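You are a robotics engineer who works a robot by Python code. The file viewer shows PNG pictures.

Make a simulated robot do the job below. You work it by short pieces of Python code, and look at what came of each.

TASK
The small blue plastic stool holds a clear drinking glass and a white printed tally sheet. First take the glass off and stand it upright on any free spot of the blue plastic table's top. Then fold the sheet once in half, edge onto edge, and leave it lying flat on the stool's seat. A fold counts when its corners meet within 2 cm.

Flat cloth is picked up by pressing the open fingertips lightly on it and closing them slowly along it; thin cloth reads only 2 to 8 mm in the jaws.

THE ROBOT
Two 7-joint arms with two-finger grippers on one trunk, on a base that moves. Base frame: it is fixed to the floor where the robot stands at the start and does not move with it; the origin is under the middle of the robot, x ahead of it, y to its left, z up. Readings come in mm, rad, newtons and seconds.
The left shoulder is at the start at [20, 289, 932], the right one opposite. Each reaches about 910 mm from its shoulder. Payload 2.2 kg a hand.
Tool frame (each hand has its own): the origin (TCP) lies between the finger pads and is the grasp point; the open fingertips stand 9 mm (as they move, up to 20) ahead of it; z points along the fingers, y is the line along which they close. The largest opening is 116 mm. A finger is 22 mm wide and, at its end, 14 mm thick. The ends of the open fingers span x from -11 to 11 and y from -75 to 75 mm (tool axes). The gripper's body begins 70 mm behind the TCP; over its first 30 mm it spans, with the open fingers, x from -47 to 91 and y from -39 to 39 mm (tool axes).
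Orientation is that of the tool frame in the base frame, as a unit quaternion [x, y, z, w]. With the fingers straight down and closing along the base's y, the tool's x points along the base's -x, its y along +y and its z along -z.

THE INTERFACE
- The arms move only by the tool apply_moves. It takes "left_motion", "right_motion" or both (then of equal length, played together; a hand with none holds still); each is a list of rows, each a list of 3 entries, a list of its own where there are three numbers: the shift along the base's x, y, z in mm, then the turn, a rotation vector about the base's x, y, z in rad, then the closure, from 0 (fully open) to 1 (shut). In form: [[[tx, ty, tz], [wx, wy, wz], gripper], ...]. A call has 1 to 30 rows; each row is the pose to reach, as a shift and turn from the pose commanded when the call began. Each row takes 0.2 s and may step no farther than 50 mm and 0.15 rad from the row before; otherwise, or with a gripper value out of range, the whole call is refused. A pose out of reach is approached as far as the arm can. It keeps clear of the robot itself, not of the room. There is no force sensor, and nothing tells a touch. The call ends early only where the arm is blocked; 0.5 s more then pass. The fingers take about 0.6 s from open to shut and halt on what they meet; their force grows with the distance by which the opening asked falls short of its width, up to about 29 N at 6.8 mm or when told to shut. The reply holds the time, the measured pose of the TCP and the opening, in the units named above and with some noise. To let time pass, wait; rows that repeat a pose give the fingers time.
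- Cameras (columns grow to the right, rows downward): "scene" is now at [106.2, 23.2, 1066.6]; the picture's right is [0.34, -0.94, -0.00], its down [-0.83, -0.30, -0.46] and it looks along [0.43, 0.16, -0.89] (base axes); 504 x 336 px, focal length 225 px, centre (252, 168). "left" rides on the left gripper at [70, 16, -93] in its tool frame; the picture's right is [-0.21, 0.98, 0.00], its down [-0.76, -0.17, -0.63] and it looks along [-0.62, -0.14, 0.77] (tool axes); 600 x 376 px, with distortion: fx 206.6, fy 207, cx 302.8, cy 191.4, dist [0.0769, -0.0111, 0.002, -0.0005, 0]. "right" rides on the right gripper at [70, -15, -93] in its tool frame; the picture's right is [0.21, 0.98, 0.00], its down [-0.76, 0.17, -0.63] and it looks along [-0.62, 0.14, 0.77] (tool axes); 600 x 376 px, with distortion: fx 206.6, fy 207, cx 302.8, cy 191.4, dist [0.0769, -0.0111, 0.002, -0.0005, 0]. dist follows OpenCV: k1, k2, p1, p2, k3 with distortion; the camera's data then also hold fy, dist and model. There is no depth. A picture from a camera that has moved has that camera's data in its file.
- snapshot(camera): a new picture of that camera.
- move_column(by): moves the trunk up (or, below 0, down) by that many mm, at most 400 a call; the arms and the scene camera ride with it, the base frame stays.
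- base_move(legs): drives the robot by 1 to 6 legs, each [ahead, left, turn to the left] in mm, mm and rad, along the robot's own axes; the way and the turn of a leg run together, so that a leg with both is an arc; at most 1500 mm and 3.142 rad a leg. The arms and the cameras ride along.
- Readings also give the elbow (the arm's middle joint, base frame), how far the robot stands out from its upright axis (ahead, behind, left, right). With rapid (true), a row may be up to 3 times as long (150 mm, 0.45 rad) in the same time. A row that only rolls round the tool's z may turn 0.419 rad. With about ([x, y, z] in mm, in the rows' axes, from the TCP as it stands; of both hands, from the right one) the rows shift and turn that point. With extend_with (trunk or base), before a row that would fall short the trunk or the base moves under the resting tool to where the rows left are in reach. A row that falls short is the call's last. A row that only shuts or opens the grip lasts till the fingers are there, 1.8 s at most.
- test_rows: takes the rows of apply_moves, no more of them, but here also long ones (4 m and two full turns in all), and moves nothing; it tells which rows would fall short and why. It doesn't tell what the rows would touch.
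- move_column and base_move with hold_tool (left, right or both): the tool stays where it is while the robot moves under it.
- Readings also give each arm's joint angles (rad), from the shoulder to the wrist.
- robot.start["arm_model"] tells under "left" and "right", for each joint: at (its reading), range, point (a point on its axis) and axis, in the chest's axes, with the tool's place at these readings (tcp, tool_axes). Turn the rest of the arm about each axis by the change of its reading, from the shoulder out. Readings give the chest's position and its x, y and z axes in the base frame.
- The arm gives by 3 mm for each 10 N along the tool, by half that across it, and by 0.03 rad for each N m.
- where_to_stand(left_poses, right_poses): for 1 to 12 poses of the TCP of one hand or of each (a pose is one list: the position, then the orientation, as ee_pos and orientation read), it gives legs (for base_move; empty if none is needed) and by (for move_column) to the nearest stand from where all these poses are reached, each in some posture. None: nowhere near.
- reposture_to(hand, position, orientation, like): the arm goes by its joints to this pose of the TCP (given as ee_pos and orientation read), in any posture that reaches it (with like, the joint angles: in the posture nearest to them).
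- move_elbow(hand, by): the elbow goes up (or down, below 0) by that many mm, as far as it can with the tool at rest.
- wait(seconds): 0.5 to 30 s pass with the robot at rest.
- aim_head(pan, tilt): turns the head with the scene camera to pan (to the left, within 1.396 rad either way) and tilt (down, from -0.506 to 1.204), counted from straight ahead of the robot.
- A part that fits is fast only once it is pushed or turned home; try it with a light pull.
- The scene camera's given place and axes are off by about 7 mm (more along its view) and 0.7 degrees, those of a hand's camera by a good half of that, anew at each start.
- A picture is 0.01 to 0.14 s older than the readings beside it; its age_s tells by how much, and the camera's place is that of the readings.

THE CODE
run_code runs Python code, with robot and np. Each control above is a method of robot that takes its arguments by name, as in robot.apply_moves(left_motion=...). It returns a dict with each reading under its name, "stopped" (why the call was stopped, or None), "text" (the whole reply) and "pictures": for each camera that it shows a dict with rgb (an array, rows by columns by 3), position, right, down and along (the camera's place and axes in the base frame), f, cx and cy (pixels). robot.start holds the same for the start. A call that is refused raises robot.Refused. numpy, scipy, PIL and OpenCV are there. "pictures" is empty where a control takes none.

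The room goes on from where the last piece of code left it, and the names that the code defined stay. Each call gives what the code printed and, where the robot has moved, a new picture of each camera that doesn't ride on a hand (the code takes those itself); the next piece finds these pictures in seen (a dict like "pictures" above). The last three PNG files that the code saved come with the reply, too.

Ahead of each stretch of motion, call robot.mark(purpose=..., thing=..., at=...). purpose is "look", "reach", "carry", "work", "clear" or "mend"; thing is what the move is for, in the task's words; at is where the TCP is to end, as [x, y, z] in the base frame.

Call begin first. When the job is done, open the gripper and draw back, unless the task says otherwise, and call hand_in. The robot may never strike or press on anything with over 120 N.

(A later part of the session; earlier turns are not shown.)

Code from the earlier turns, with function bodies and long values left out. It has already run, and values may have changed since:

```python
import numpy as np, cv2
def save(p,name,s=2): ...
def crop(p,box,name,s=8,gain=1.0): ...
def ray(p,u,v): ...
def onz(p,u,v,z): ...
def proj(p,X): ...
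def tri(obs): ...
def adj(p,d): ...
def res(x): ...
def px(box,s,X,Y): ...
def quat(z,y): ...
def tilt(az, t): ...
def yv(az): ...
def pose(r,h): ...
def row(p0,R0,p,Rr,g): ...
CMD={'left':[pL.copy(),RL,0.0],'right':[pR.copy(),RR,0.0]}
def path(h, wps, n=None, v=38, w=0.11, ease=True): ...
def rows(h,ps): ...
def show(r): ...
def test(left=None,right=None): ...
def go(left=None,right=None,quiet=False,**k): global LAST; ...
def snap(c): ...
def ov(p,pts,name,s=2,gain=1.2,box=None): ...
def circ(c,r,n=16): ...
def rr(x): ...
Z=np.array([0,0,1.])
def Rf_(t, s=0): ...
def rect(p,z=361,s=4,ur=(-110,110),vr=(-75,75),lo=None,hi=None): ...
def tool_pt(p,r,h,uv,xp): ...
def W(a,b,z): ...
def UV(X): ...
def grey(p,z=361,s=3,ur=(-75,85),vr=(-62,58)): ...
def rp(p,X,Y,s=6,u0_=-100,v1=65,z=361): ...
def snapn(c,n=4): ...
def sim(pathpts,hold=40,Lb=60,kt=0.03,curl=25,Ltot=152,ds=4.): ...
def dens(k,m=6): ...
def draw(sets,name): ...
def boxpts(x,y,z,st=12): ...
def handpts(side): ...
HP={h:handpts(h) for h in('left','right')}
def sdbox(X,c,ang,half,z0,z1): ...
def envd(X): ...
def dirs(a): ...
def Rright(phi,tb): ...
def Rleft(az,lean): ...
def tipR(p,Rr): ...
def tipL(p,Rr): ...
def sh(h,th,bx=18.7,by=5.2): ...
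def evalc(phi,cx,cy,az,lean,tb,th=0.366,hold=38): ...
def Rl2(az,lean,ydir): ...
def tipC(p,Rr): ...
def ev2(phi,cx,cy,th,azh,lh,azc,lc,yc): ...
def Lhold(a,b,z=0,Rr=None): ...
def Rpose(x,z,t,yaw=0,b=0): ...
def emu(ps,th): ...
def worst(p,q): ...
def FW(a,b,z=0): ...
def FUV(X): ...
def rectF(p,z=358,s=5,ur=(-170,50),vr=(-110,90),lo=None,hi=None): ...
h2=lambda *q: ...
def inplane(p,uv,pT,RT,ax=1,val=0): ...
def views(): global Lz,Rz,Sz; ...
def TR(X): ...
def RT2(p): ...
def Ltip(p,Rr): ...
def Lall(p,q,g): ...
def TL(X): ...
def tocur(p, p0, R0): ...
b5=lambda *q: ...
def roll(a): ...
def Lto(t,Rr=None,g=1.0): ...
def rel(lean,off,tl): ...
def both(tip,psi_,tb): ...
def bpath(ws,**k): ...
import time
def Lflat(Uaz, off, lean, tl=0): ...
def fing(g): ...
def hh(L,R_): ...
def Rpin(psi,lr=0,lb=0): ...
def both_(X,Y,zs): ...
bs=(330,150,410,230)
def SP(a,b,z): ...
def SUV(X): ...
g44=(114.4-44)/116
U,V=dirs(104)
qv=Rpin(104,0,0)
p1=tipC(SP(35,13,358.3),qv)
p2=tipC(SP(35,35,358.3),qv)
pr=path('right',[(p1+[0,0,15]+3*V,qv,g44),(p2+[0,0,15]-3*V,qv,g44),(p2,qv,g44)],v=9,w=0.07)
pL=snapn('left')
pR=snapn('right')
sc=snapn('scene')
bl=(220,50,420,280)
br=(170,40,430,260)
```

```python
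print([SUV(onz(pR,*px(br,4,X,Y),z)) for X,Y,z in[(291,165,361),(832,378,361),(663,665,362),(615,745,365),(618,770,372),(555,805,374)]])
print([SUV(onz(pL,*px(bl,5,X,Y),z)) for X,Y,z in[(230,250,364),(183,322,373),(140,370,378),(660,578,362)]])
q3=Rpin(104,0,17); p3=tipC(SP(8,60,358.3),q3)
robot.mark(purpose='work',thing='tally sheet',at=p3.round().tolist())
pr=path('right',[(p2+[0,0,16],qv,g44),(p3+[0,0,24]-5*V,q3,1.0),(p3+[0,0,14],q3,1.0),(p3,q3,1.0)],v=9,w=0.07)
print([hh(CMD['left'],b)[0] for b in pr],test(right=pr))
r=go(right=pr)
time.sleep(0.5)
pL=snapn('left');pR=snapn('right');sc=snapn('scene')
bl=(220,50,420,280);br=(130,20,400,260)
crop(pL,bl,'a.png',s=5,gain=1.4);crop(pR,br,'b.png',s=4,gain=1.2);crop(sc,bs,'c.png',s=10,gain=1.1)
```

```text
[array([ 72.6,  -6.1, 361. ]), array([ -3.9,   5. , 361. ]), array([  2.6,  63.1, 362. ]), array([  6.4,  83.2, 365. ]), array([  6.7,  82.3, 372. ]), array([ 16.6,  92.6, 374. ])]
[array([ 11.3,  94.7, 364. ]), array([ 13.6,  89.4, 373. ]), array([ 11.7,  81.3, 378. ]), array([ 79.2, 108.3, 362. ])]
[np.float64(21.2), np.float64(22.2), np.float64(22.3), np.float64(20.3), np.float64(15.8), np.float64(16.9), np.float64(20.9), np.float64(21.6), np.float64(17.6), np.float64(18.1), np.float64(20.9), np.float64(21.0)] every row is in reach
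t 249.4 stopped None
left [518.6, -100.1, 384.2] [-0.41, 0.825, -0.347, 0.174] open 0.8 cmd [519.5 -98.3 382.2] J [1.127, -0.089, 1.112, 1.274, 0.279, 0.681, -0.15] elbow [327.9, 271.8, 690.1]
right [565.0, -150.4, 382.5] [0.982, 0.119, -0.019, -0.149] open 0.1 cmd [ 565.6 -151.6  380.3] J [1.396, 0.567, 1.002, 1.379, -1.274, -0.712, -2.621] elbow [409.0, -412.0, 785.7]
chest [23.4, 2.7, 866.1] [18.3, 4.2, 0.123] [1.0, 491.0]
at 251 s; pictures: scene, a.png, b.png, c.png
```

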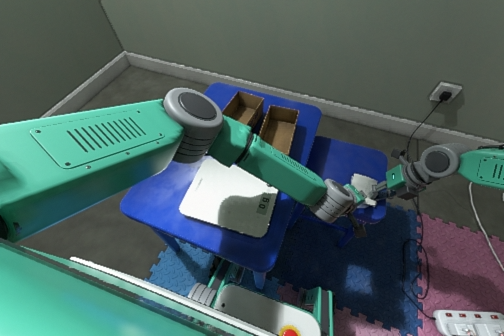

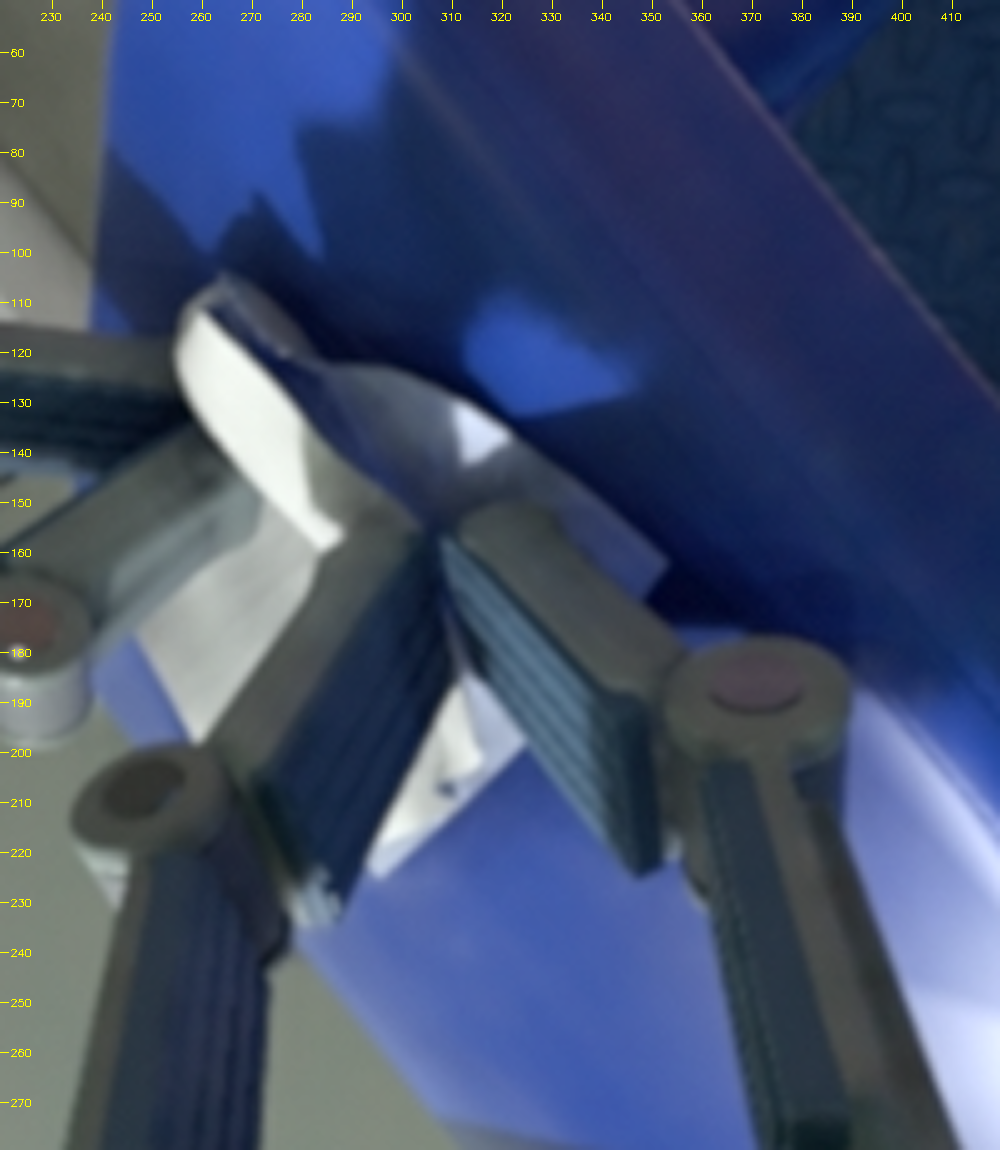

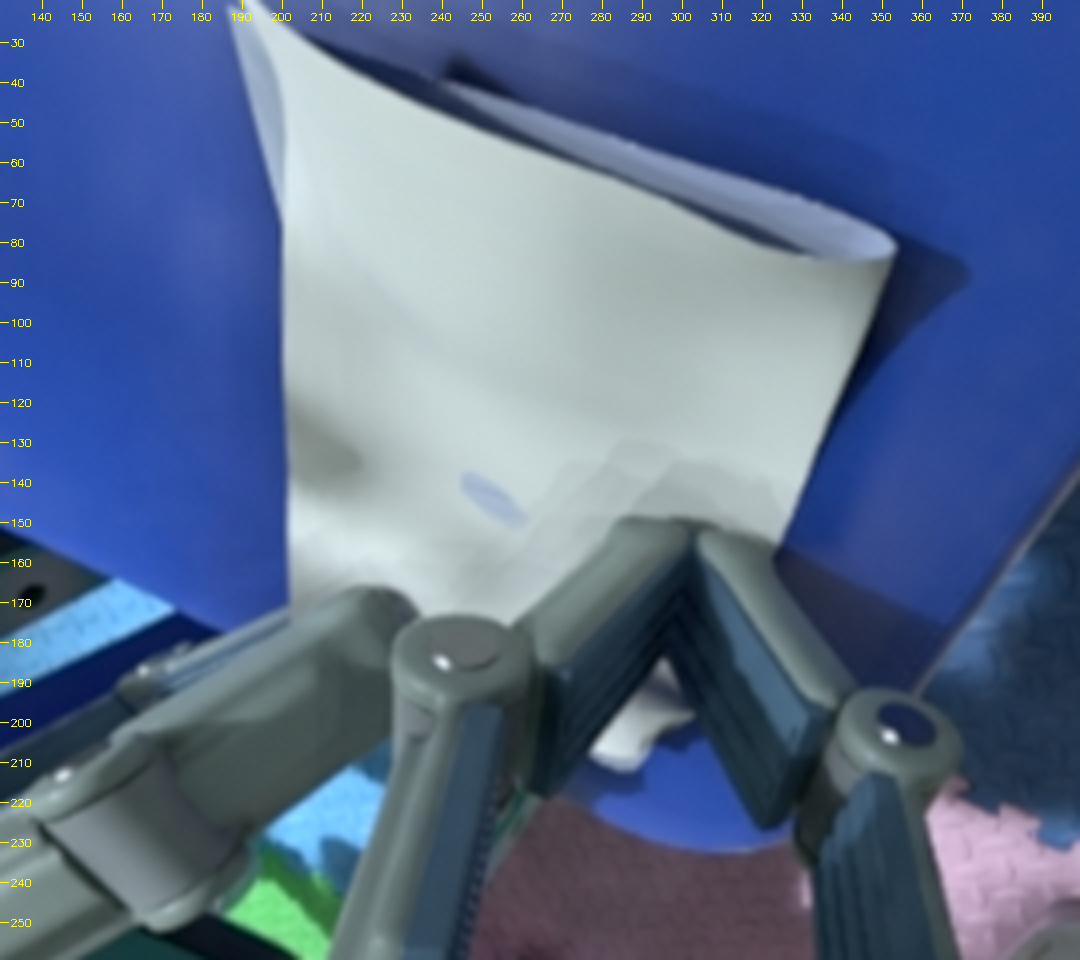

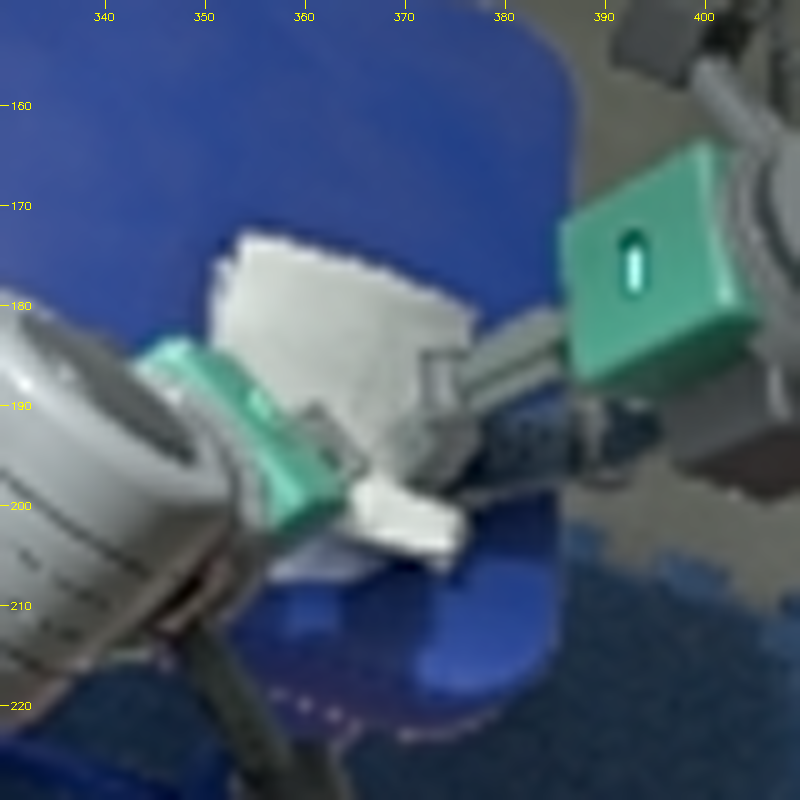

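```python
for a,b in(((445,566),(225,275)),((455,545),(203,312)),((465,520),(177,350))):
    X,e=tri([(sc,*px(bs,10,*a)),(pL,*px(bl,5,*b))]); print(X,SUV(X),e,((proj(pR,X)-br[:2]+.5)*4).round())
for X,Y in[(400,372),(300,362),(668,563)]: print([SUV(onz(pL,*px(bl,5,X,Y),z)) for z in(362,368,374)])
for X,Y in[(630,772),(695,715),(600,765)]: print([SUV(onz(pR,*px(br,4,X,Y),z)) for z in(365,372,379)])
crop(pL,(245,90,365,180),'a.png',s=9,gain=2.0)
```

```text
[ 534.7 -158.7  364.3] [  9.8  91.7 364.3] [1.7, 1.7] [680. 742.]
[ 541.8 -158.9  366.1] [  7.9  84.8 366.1] [2.2, 2.2] [695. 724.]
[ 549.9 -159.   368.6] [  5.8  77.  368.6] [2.4, 2.4] [712. 703.]
[array([ 39.6, 100.7, 362. ]), array([ 43.2, 108.2, 368. ]), array([ 46.8, 115.8, 374. ])]
[array([ 24.6,  86.9, 362. ]), array([ 29.4,  95.5, 368. ]), array([ 34.1, 104.2, 374. ])]
[array([ 78.8, 111.2, 362. ]), array([ 79.3, 117.9, 368. ]), array([ 79.8, 124.7, 374. ])]
[array([ 17.3, 102.6, 365. ]), array([ 15.9,  95.5, 372. ]), array([ 14.5,  88.4, 379. ])]
[array([  8.4,  83.8, 365. ]), array([  7.6,  77.9, 372. ]), array([  6.7,  72. , 379. ])]
[array([ 23.3, 103.7, 365. ]), array([ 21.5,  96.5, 372. ]), array([ 19.7,  89.4, 379. ])]
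at 251 s; pictures: a.png
```

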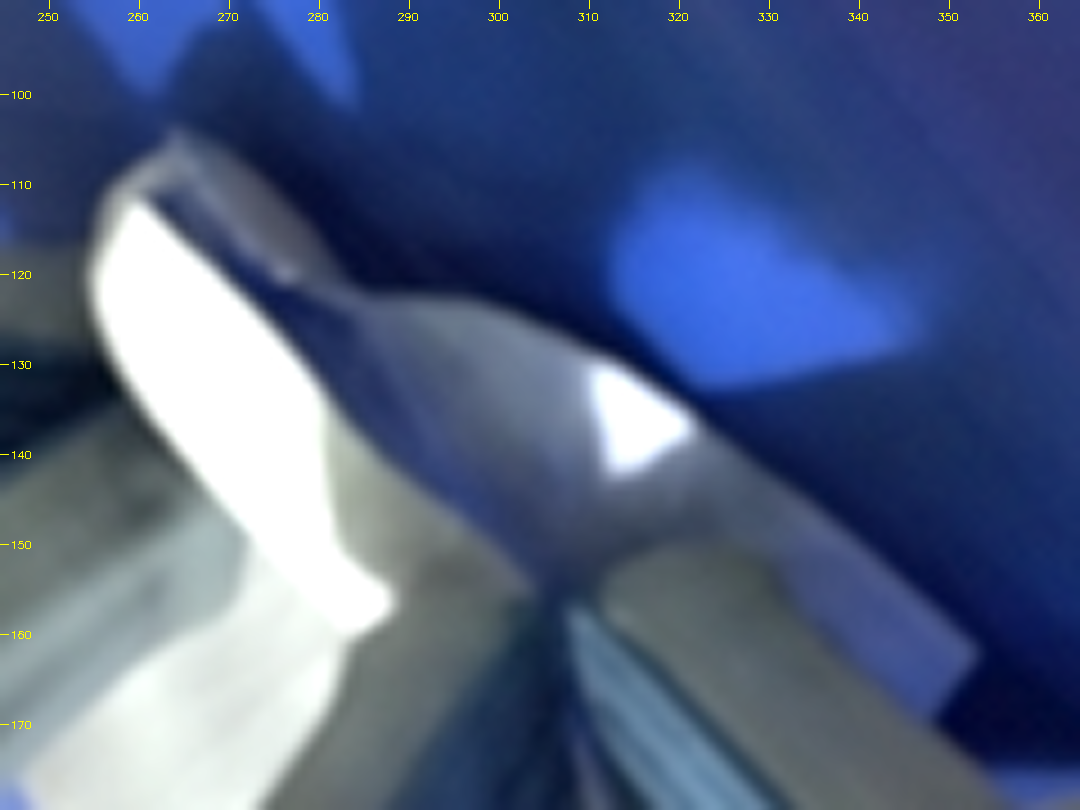

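```python
q4=Rpin(104,0,20); p4=tipC(SP(14,88,358.3),q4)
robot.mark(purpose='work',thing='tally sheet',at=p4.round().tolist())
pr=path('right',[(p3+[0,0,20],q3,1.0),(p4+[0,0,22]-5*V-3*U,q4,1.0),(p4+[0,0,12]-1*U,q4,1.0),(p4,q4,1.0)],v=9,w=0.07)
print([hh(CMD['left'],b)[0] for b in pr],test(right=pr))
```

```text
[np.float64(20.2), np.float64(17.4), np.float64(17.8), np.float64(17.2), np.float64(10.8), np.float64(9.7), np.float64(7.7), np.float64(5.2), np.float64(6.6), np.float64(5.6)] every row is in reach
at 251 s; pictures: scene
```

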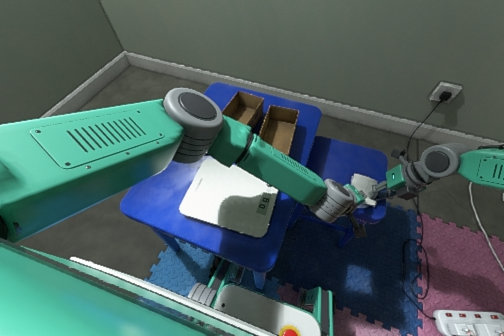

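```python
q4=Rpin(103,0,33); p4=tipC(SP(13,88,358.3),q4)
robot.mark(purpose='work',thing='tally sheet',at=p4.round().tolist())
qm=Rpin(104,0,25)
pr=path('right',[(p3+[0,0,19]-4*U,qm,1.0),(p4+[0,0,21]-5*V-3*U,q4,1.0),(p4+[0,0,12]-1*U,q4,1.0),(p4,q4,1.0)],v=9,w=0.07)
d=[hh(CMD['left'],b)[0] for b in pr]; t=test(right=pr); print(d,t,(q4.apply(HP['right'])+p4)[:,2].min())
if min(d)>9 and t.startswith('every'):
    r=go(right=pr)
    time.sleep(0.5)
    pL=snapn('left');pR=snapn('right');sc=snapn('scene')
    bl=(220,50,420,280);br=(100,0,400,260)
    crop(pL,bl,'a.png',s=5,gain=1.4);crop(pR,br,'b.png',s=4,gain=1.2);crop(sc,bs,'c.png',s=10,gain=1.1)
```

```text
[np.float64(21.1), np.float64(21.3), np.float64(24.0), np.float64(24.3), np.float64(20.9), np.float64(20.8), np.float64(18.0), np.float64(14.0), np.float64(13.7), np.float64(14.6)] every row is in reach 371.31429882763905
t 253.0 stopped None
left [518.7, -100.4, 383.7] [-0.41, 0.825, -0.347, 0.174] open 0.8 cmd [519.5 -98.3 382.2] J [1.127, -0.091, 1.112, 1.272, 0.281, 0.679, -0.152] elbow [327.9, 271.8, 690.1]
right [536.7, -155.3, 381.6] [0.953, 0.106, -0.032, -0.283] open 0.1 cmd [ 537.6 -155.4  380.5] J [1.248, 0.719, 1.173, 1.414, -1.031, -0.67, -2.95] elbow [374.6, -465.5, 752.6]
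chest [23.3, 2.4, 866.1] [18.2, 4.2, 0.123] [1.0, 491.0]
at 254 s; pictures: scene, a.png, b.png, c.png
```

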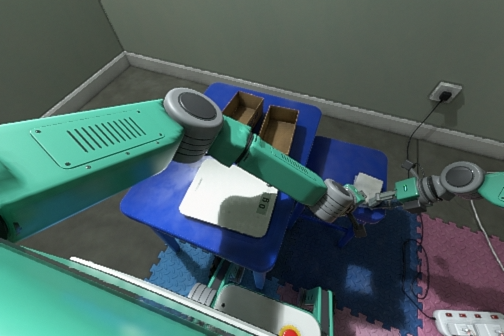

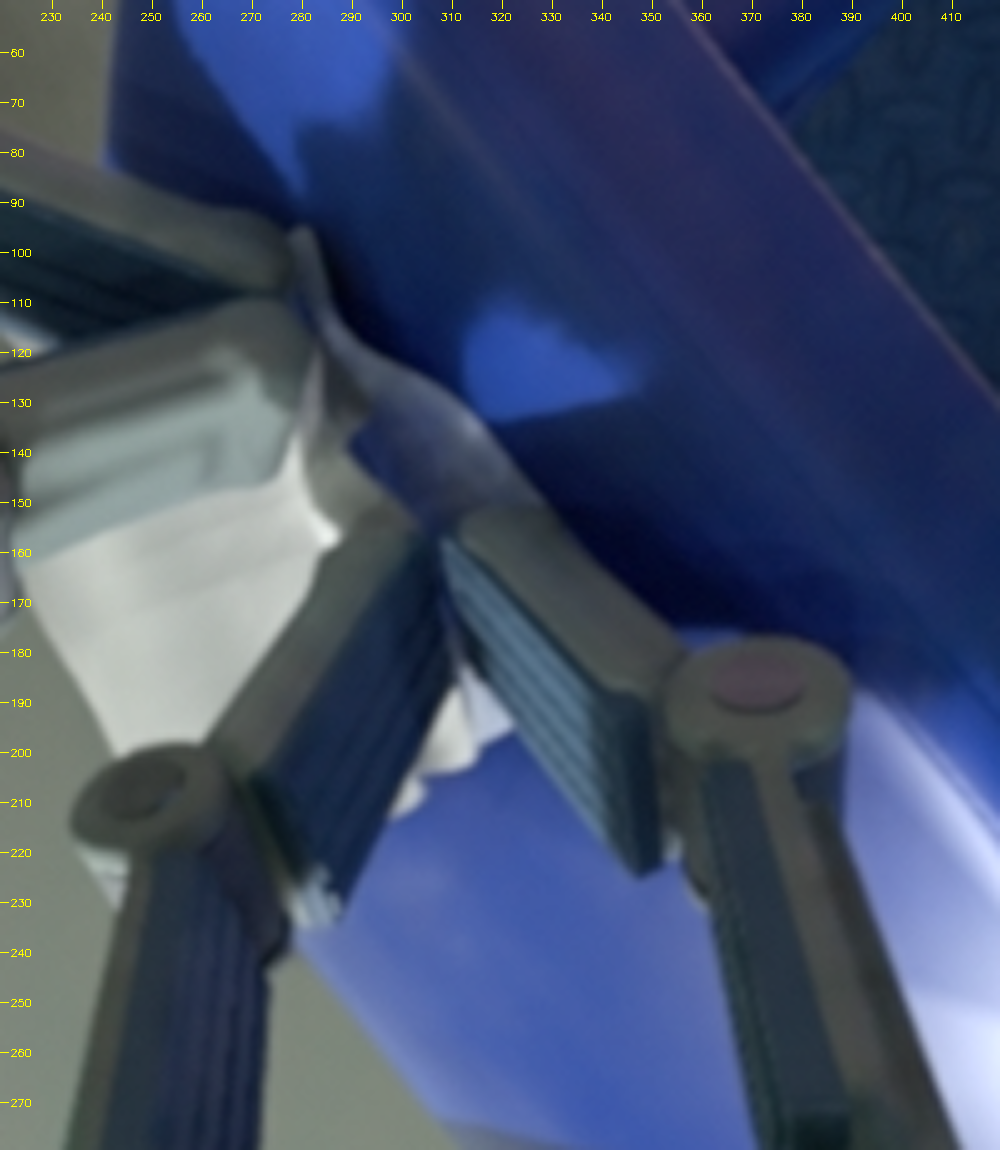

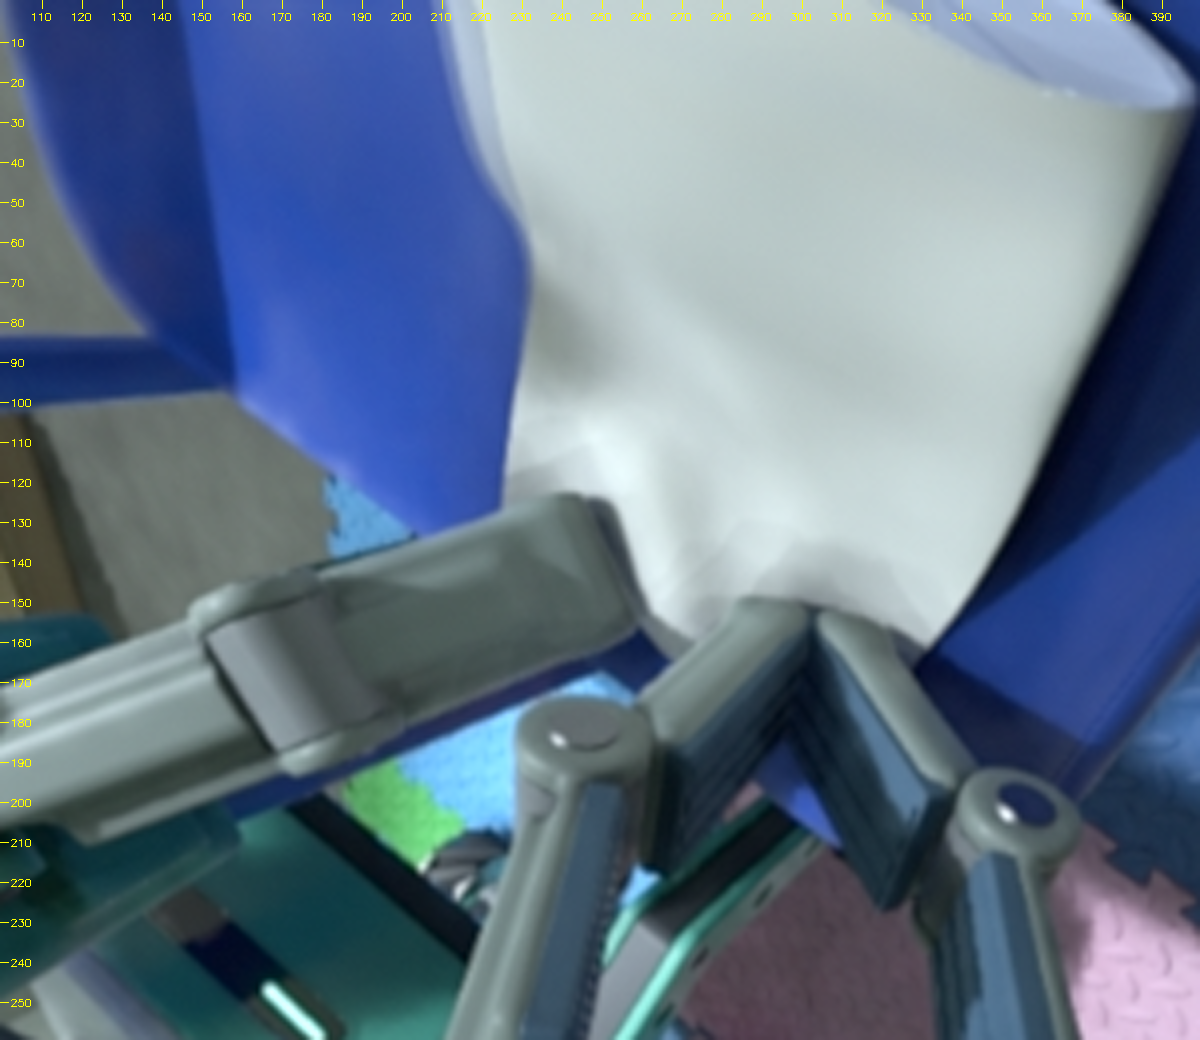

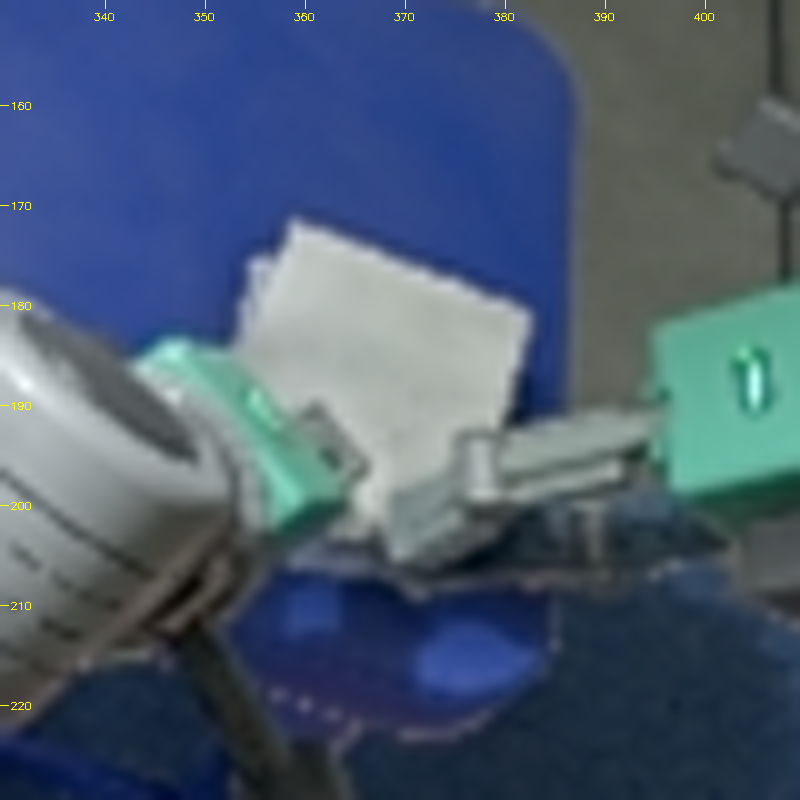

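```python
pf,qf,_=CMD['left']; D=dirs(143)[0]; g9=(114.4-9)/116
end=pf+30*D+Z*30
robot.mark(purpose='clear',thing='tally sheet',at=end.round().tolist())
go(left=[(pf+Z*3,qf,1.0),(pf+Z*6,qf,g9),(pf+Z*6,qf,g9)],quiet=True)
pl=path('left',[(pf+12*D+Z*10,qf,g9),(end,qf,g9)],v=10)
print([worst(a[0],a[1])[0] for a in pl])
r=go(left=pl)
time.sleep(0.8)
pL=snapn('left');pR=snapn('right');sc=snapn('scene')
bl=(200,50,400,260);br=(100,0,400,260)
crop(pL,bl,'a.png',s=5,gain=1.4);crop(pR,br,'b.png',s=4,gain=1.2);crop(sc,bs,'c.png',s=10,gain=1.1)
```

```text
[39, 38, 40, 42, 42, 42]
t 256.8 stopped None
left [494.6, -81.9, 413.6] [-0.409, 0.824, -0.35, 0.174] open 9.2 cmd [495.6 -80.3 412.2] J [1.18, 0.0, 1.121, 1.485, 0.255, 0.784, -0.112] elbow [334.2, 304.1, 703.0]
right [536.5, -155.3, 381.4] [0.953, 0.105, -0.031, -0.283] open 0.1 cmd [ 537.6 -155.4  380.5] J [1.248, 0.719, 1.171, 1.414, -1.033, -0.67, -2.948] elbow [374.6, -465.5, 752.6]
chest [23.2, 2.5, 866.1] [18.3, 4.2, 0.123] [1.0, 491.0]
at 257 s; pictures: scene, a.png, b.png, c.png
```

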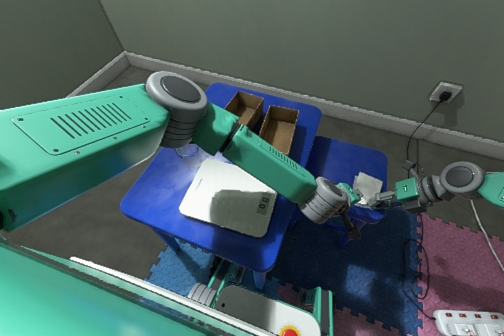

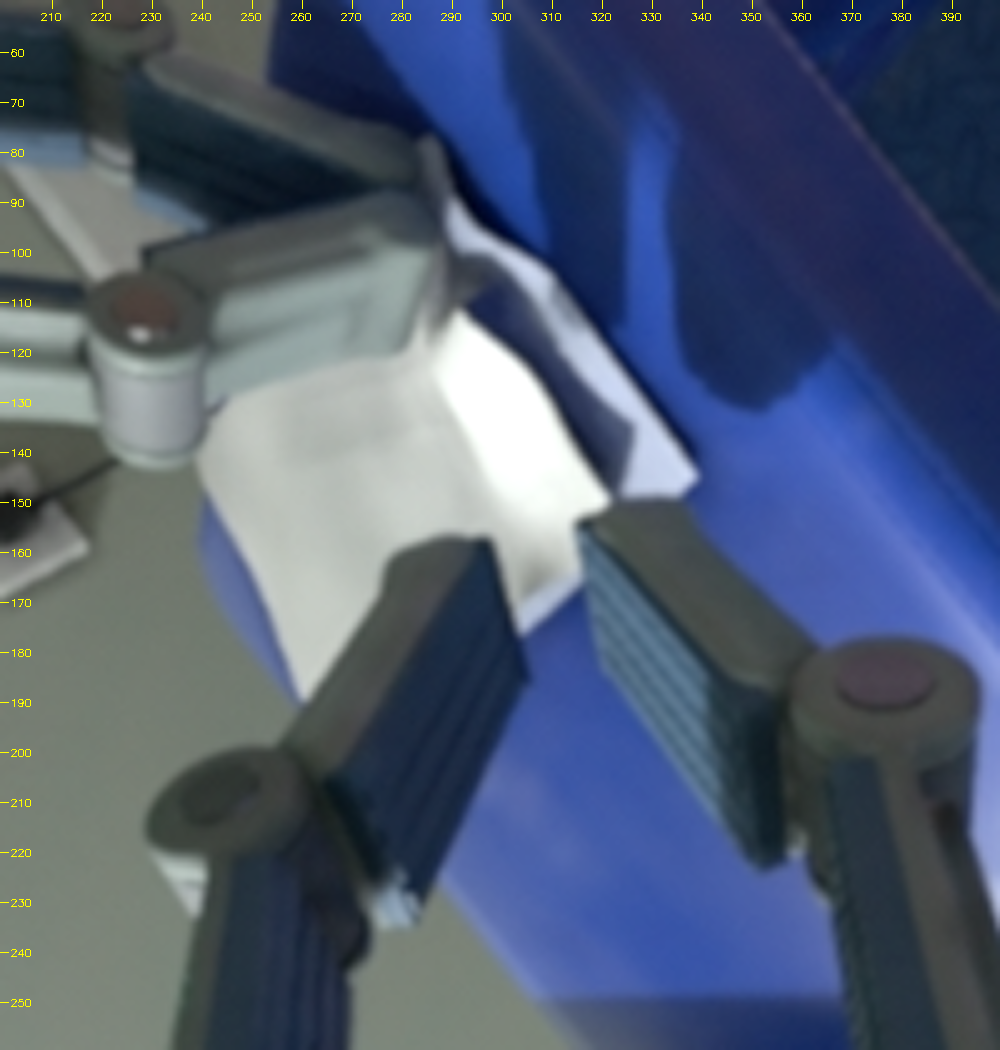

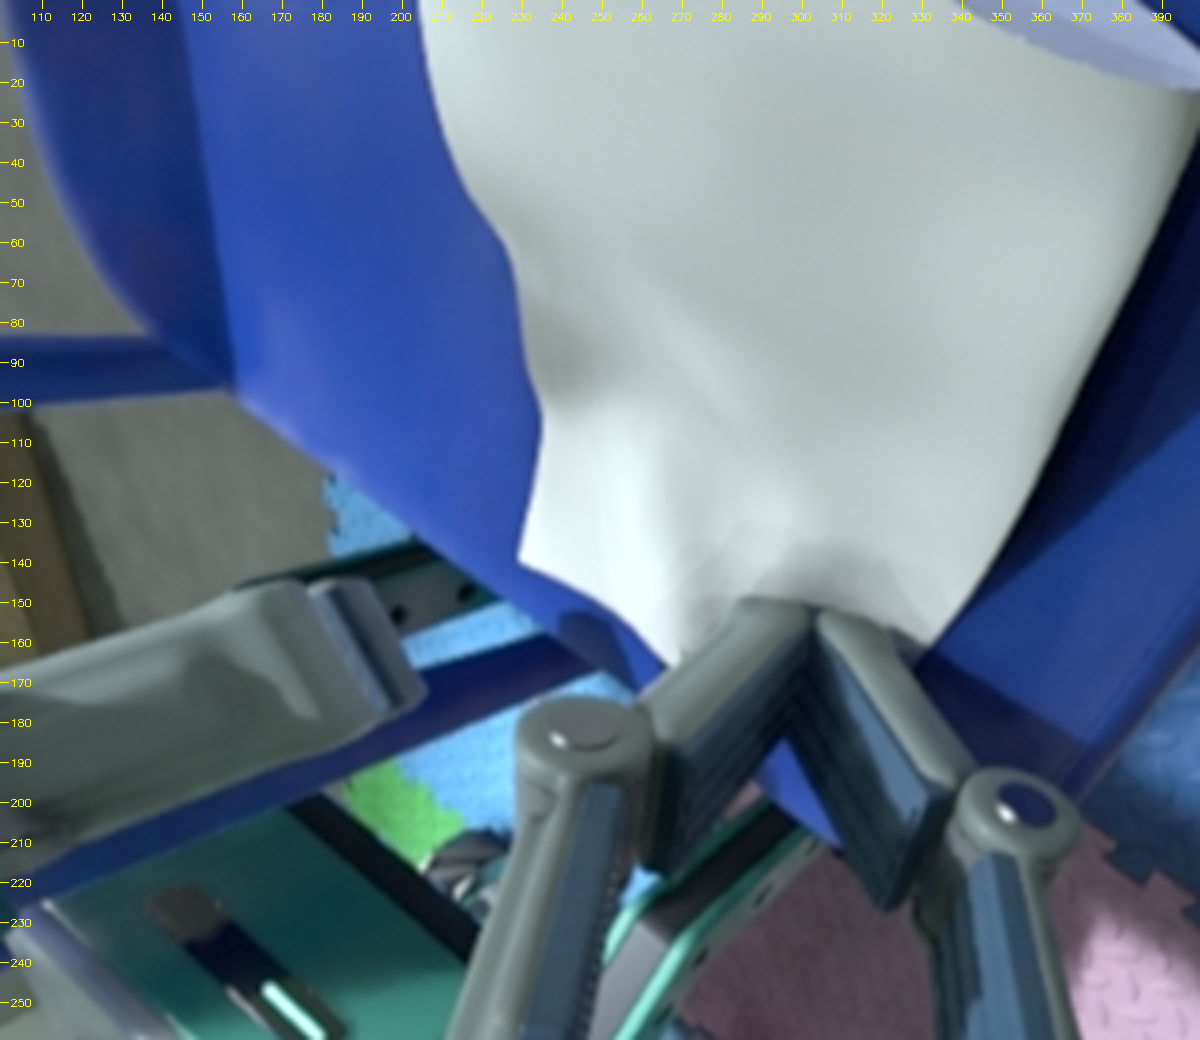

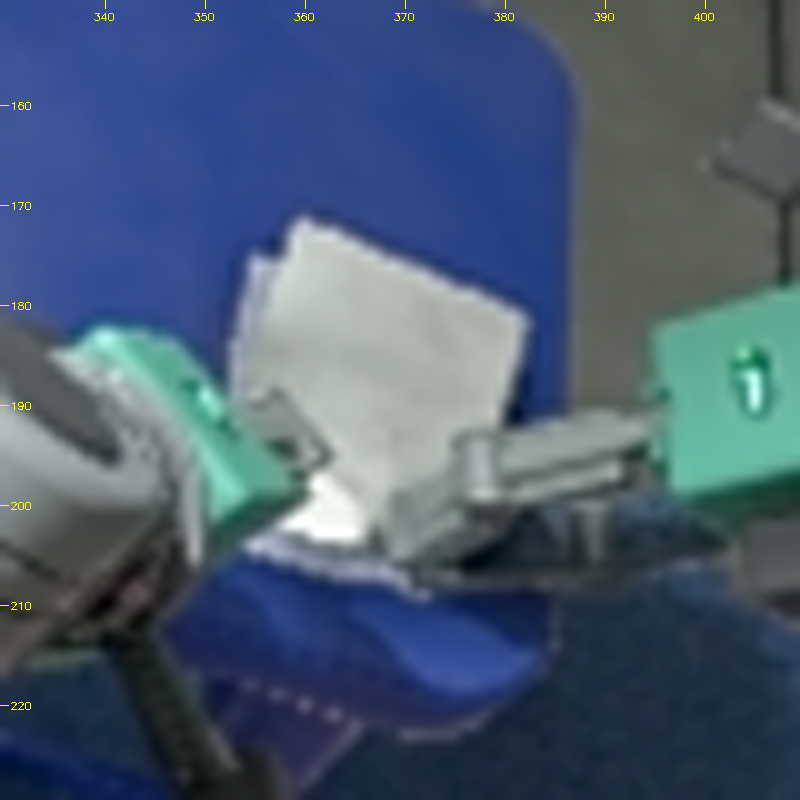

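```python
X,e=tri([(pL,*px(bl,5,611,497)),(pR,*px(br,4,518,560))]); print('flapL',X,SUV(X),e)
X,e=tri([(pL,*px(bl,5,701,477)),(sc,*px(bs,10,243,548))]); print('FL',X,SUV(X),e, onz(pL,*px(bl,5,701,477),363).round(1))
X,e=tri([(pL,*px(bl,5,196,450)),(sc,*px(bs,10,531,316))]); print('foldR',X,SUV(X),e)
pRr=pR; ov(pR,[],'b.png',s=2)
for z in (360,370,380,390,400): print(z,onz(sc,*px(bs,10,298,214),z).round(),onz(sc,*px(bs,10,252,256),z).round())
```

```text
flapL [516.1 -91.8 373.6] [ 79.2  93.5 373.6] [1.3, 1.3]
FL [498.6 -94.5 378.2] [ 80.8 111.2 378.2] [8.0, 8.0] [508.8 -87.6 363. ]
foldR [ 621.1 -159.8  381.8] [-12.2   8.1 381.8] [2.3, 2.3]
360 [643. -93. 360.] [620. -84. 360.]
370 [635. -91. 370.] [612. -82. 370.]
380 [627. -89. 380.] [604. -80. 380.]
390 [619. -87. 390.] [597. -78. 390.]
400 [611. -85. 400.] [589. -76. 400.]
at 257 s; pictures: b.png
```

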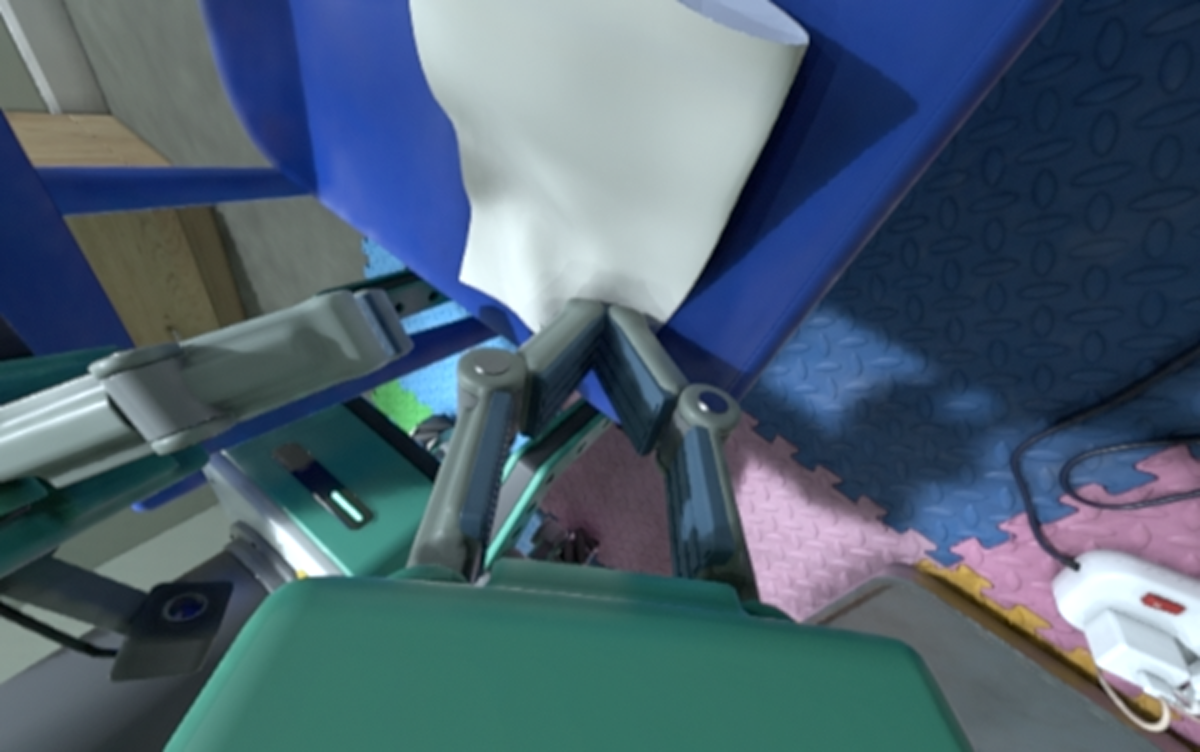

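```python
qp=Lflat(104,36,38); pc=tipC(SP(45,42,359.3),qp)
robot.mark(purpose='work',thing='tally sheet',at=pc.round().tolist())
p0=CMD['left'][0]
pl=path('left',[((p0+pc)/2+Z*22,qp,1.0),(pc+Z*26,qp,1.0),(pc+Z*10,qp,1.0),(pc,qp,1.0)],v=11,w=0.06)
d=[hh(a,CMD['right'])[0] for a in pl]; t=test(left=pl); print(d,t,min(worst(a[0],a[1])[0] for a in pl),[round((a[0]+a[1].apply([0,0,20]))[2]) for a in pl])
if min(d)>9 and t.startswith('every'):
    r=go(left=pl)
    time.sleep(0.5)
    pL=snapn('left');pR=snapn('right');sc=snapn('scene')
    bl=(200,20,440,260);br=(100,0,420,260)
    crop(pL,bl,'a.png',s=4,gain=1.3);crop(pR,br,'b.png',s=3,gain=1.2);crop(sc,bs,'c.png',s=10,gain=1.1)
```

```text
[np.float64(28.1), np.float64(25.1), np.float64(19.4), np.float64(16.4), np.float64(10.4), np.float64(9.1), np.float64(13.2), np.float64(17.2), np.float64(17.0), np.float64(16.0), np.float64(17.9), np.float64(16.3), np.float64(16.4)] every row is in reach 46 [399, 401, 403, 403, 403, 402, 401, 398, 394, 388, 377, 370, 366]
t 260.0 stopped None
left [570.9, -113.5, 383.4] [-0.396, 0.859, -0.295, 0.137] open 0.2 cmd [ 572.3 -110.8  381.5] J [1.237, -0.257, 0.977, 0.953, 0.895, 0.463, -0.555] elbow [336.5, 215.3, 727.5]
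right [536.5, -155.4, 381.4] [0.953, 0.105, -0.031, -0.283] open 0.1 cmd [ 537.6 -155.4  380.5] J [1.25, 0.719, 1.171, 1.415, -1.035, -0.668, -2.946] elbow [374.6, -465.5, 752.6]
chest [23.4, 2.2, 866.1] [18.3, 4.2, 0.123] [1.0, 491.0]
at 260 s; pictures: scene, a.png, b.png, c.png
```

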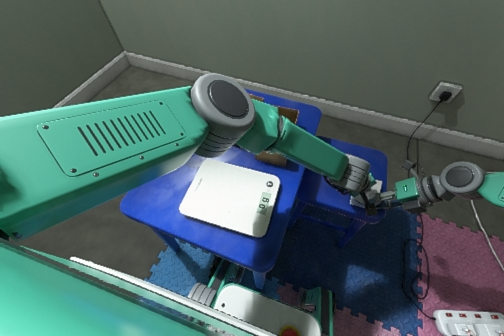

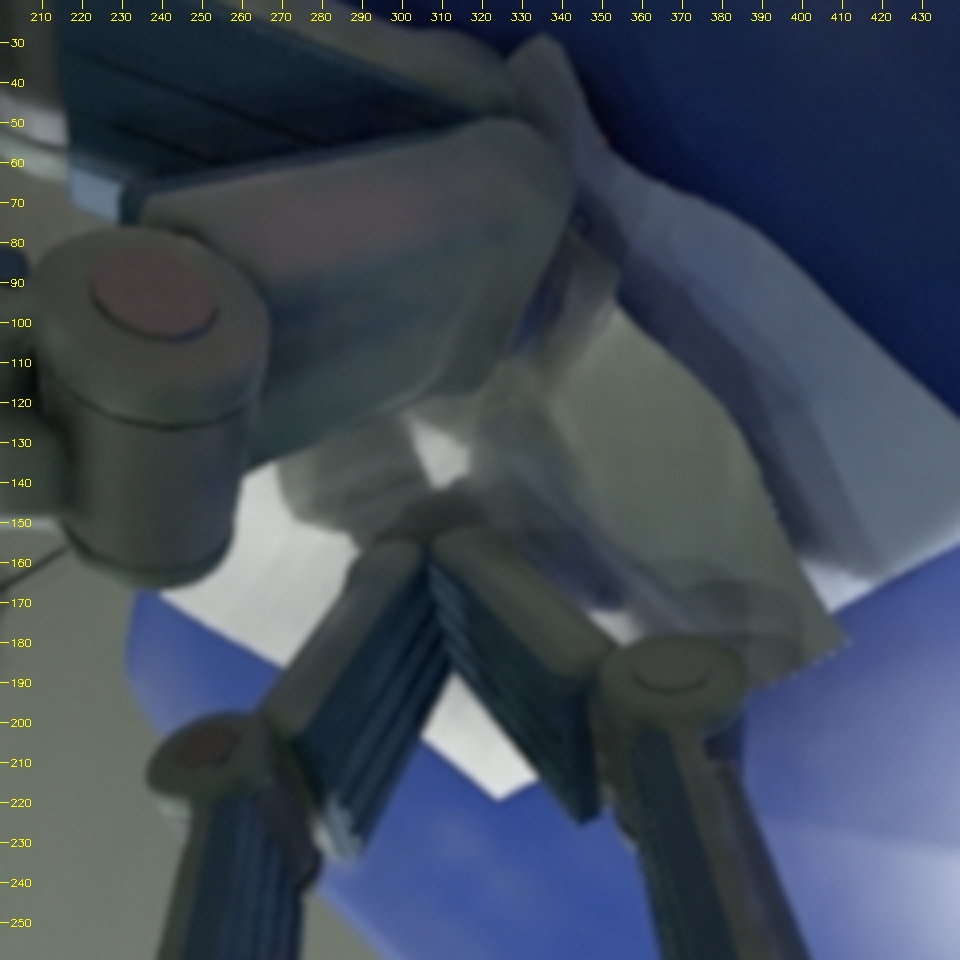

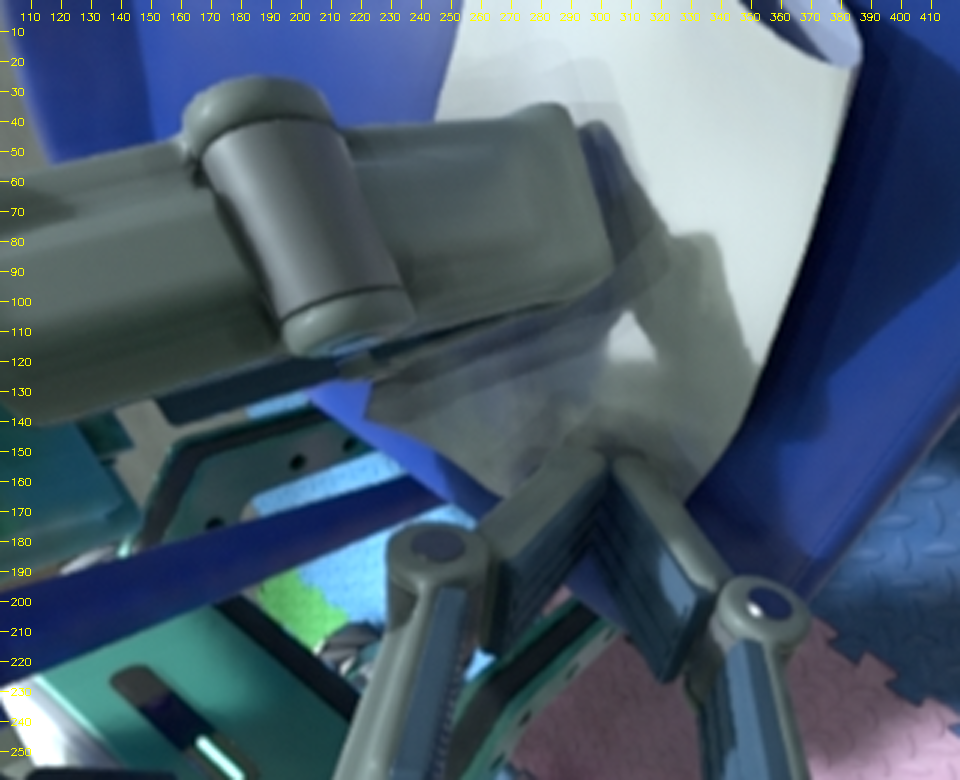

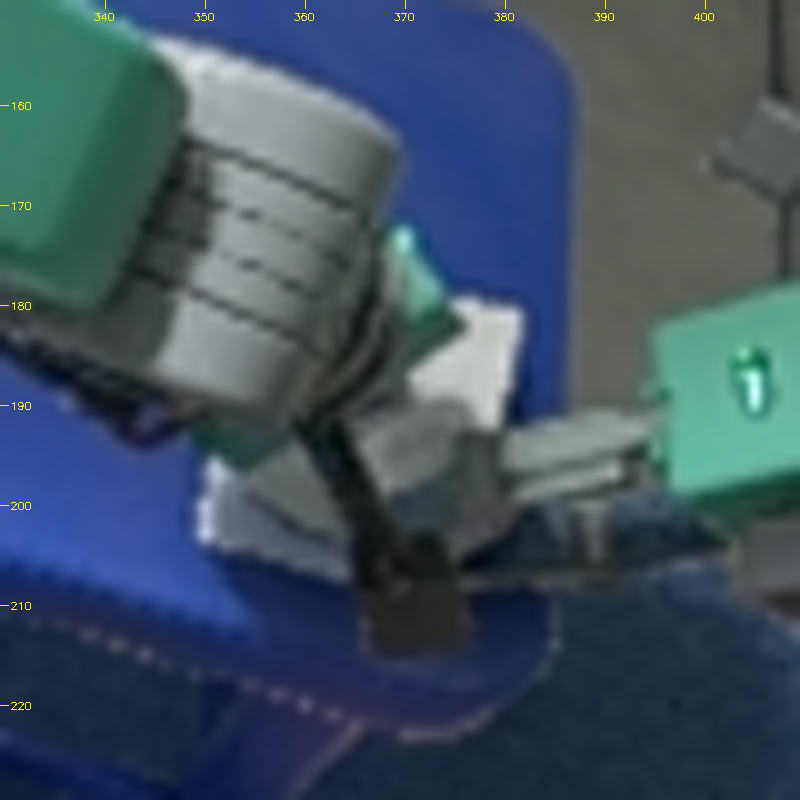

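```python
bl=(220,10,480,240)
crop(pL,bl,'a.png',s=4,gain=1.7)
b0=(200,20,440,260)
X,e=tri([(pL,*px(b0,4,851,642)),(pR,*px(br,3,364,418))]); print('flapL',X,SUV(X),e)
X,e=tri([(pL,*px(b0,4,150,588)),(pR,*px(br,3,862,55))]); print('foldR',X,SUV(X),e)
print('flapR',[onz(pL,*px(b0,4,498,800),z).round() for z in(362,366,370,375)])
```

```text
flapL [519.3 -91.7 381.1] [ 78.5  90.4 381.1] [0.9, 0.9]
foldR [ 611.3 -152.9  388.3] [ -3.1  15.9 388.3] [0.2, 0.2]
flapR [array([615., -79., 362.]), array([608., -81., 366.]), array([602., -83., 370.]), array([593., -86., 375.])]
at 260 s; pictures: a.png
```

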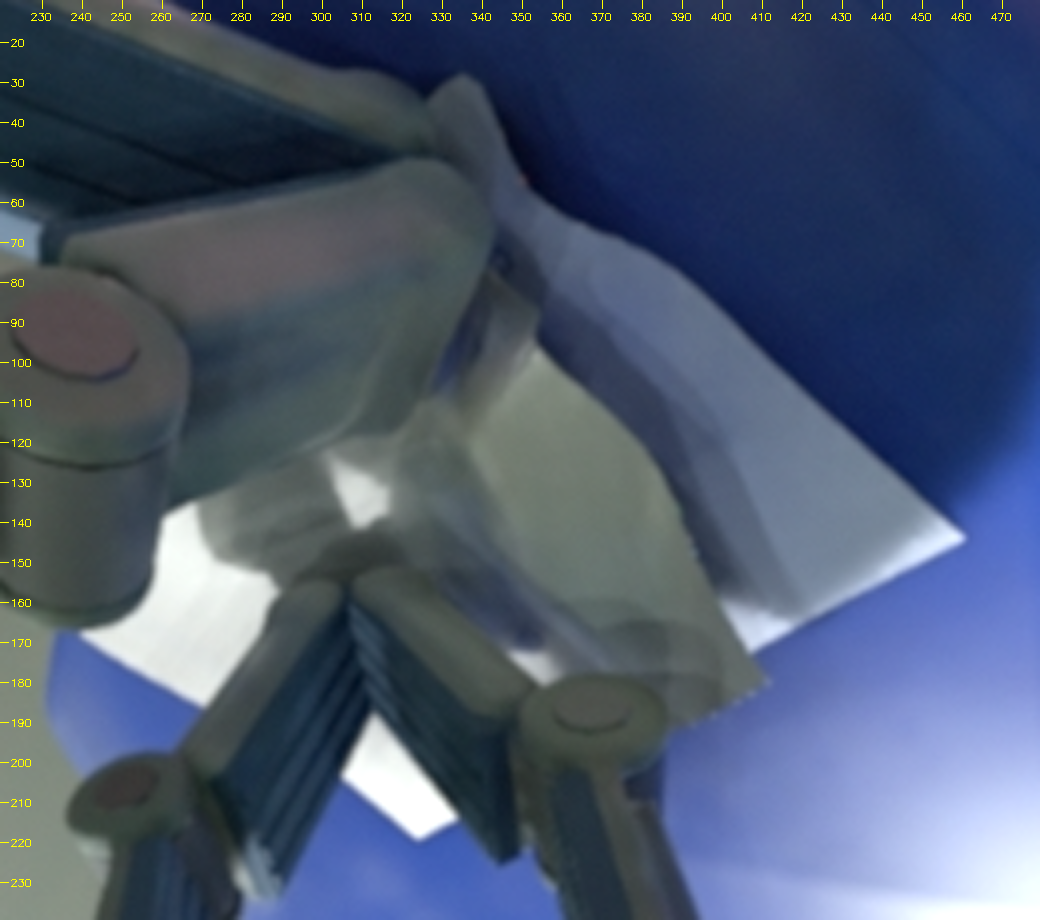

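```python
qh=Rpin(100,0,12); ph=tipR(SP(-12,35,430),qh)
pl_end=pc+Z*55+dirs(140)[0]*55
robot.mark(purpose='clear',thing='tally sheet',at=ph.round().tolist())
pr=path('right',[(p4+Z*14,q4,1.0),(p4+Z*36-10*U-8*V,q4,1.0),(ph,qh,1.0)],n=11)
pl=path('left',[(pc+Z*16+dirs(140)[0]*4,qp,1.0),(pl_end,qp,1.0)],n=11)
d=[hh(a,b)[0] for a,b in zip(pl,pr)]; t=test(pl,pr); print(d,t,min(worst(a[0],a[1])[0] for a in pl))
if min(d)>9 and t.startswith('every'):
    r=go(pl,pr)
    time.sleep(2)
    pL=snapn('left');pR=snapn('right');sc=snapn('scene')
    bl=(240,50,420,230);br=(170,60,370,260)
    crop(pL,bl,'a.png',s=6,gain=1.3);crop(pR,br,'b.png',s=5,gain=1.1);crop(sc,bs,'c.png',s=10,gain=1.1)
```

```text
[np.float64(17.3), np.float64(17.1), np.float64(17.0), np.float64(12.3), np.float64(15.2), np.float64(19.9), np.float64(23.2), np.float64(28.0), np.float64(37.2), np.float64(47.0), np.float64(52.4)] every row is in reach 61
t 262.6 stopped None
left [530.4, -78.7, 438.1] [-0.398, 0.858, -0.296, 0.136] open 0.2 cmd [530.2 -75.5 436.5] J [1.365, -0.059, 1.059, 1.401, 0.691, 0.656, -0.342] elbow [356.6, 287.1, 763.1]
right [595.8, -170.3, 449.6] [0.991, 0.085, -0.008, -0.105] open 0.1 cmd [ 595.7 -170.3  450.1] J [1.559, 0.599, 0.983, 1.445, -1.309, -0.836, -2.475] elbow [410.5, -420.8, 835.5]
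chest [23.7, 2.6, 863.7] [18.3, 4.2, 0.123] [1.0, 491.0]
at 263 s; pictures: scene, a.png, b.png, c.png
```

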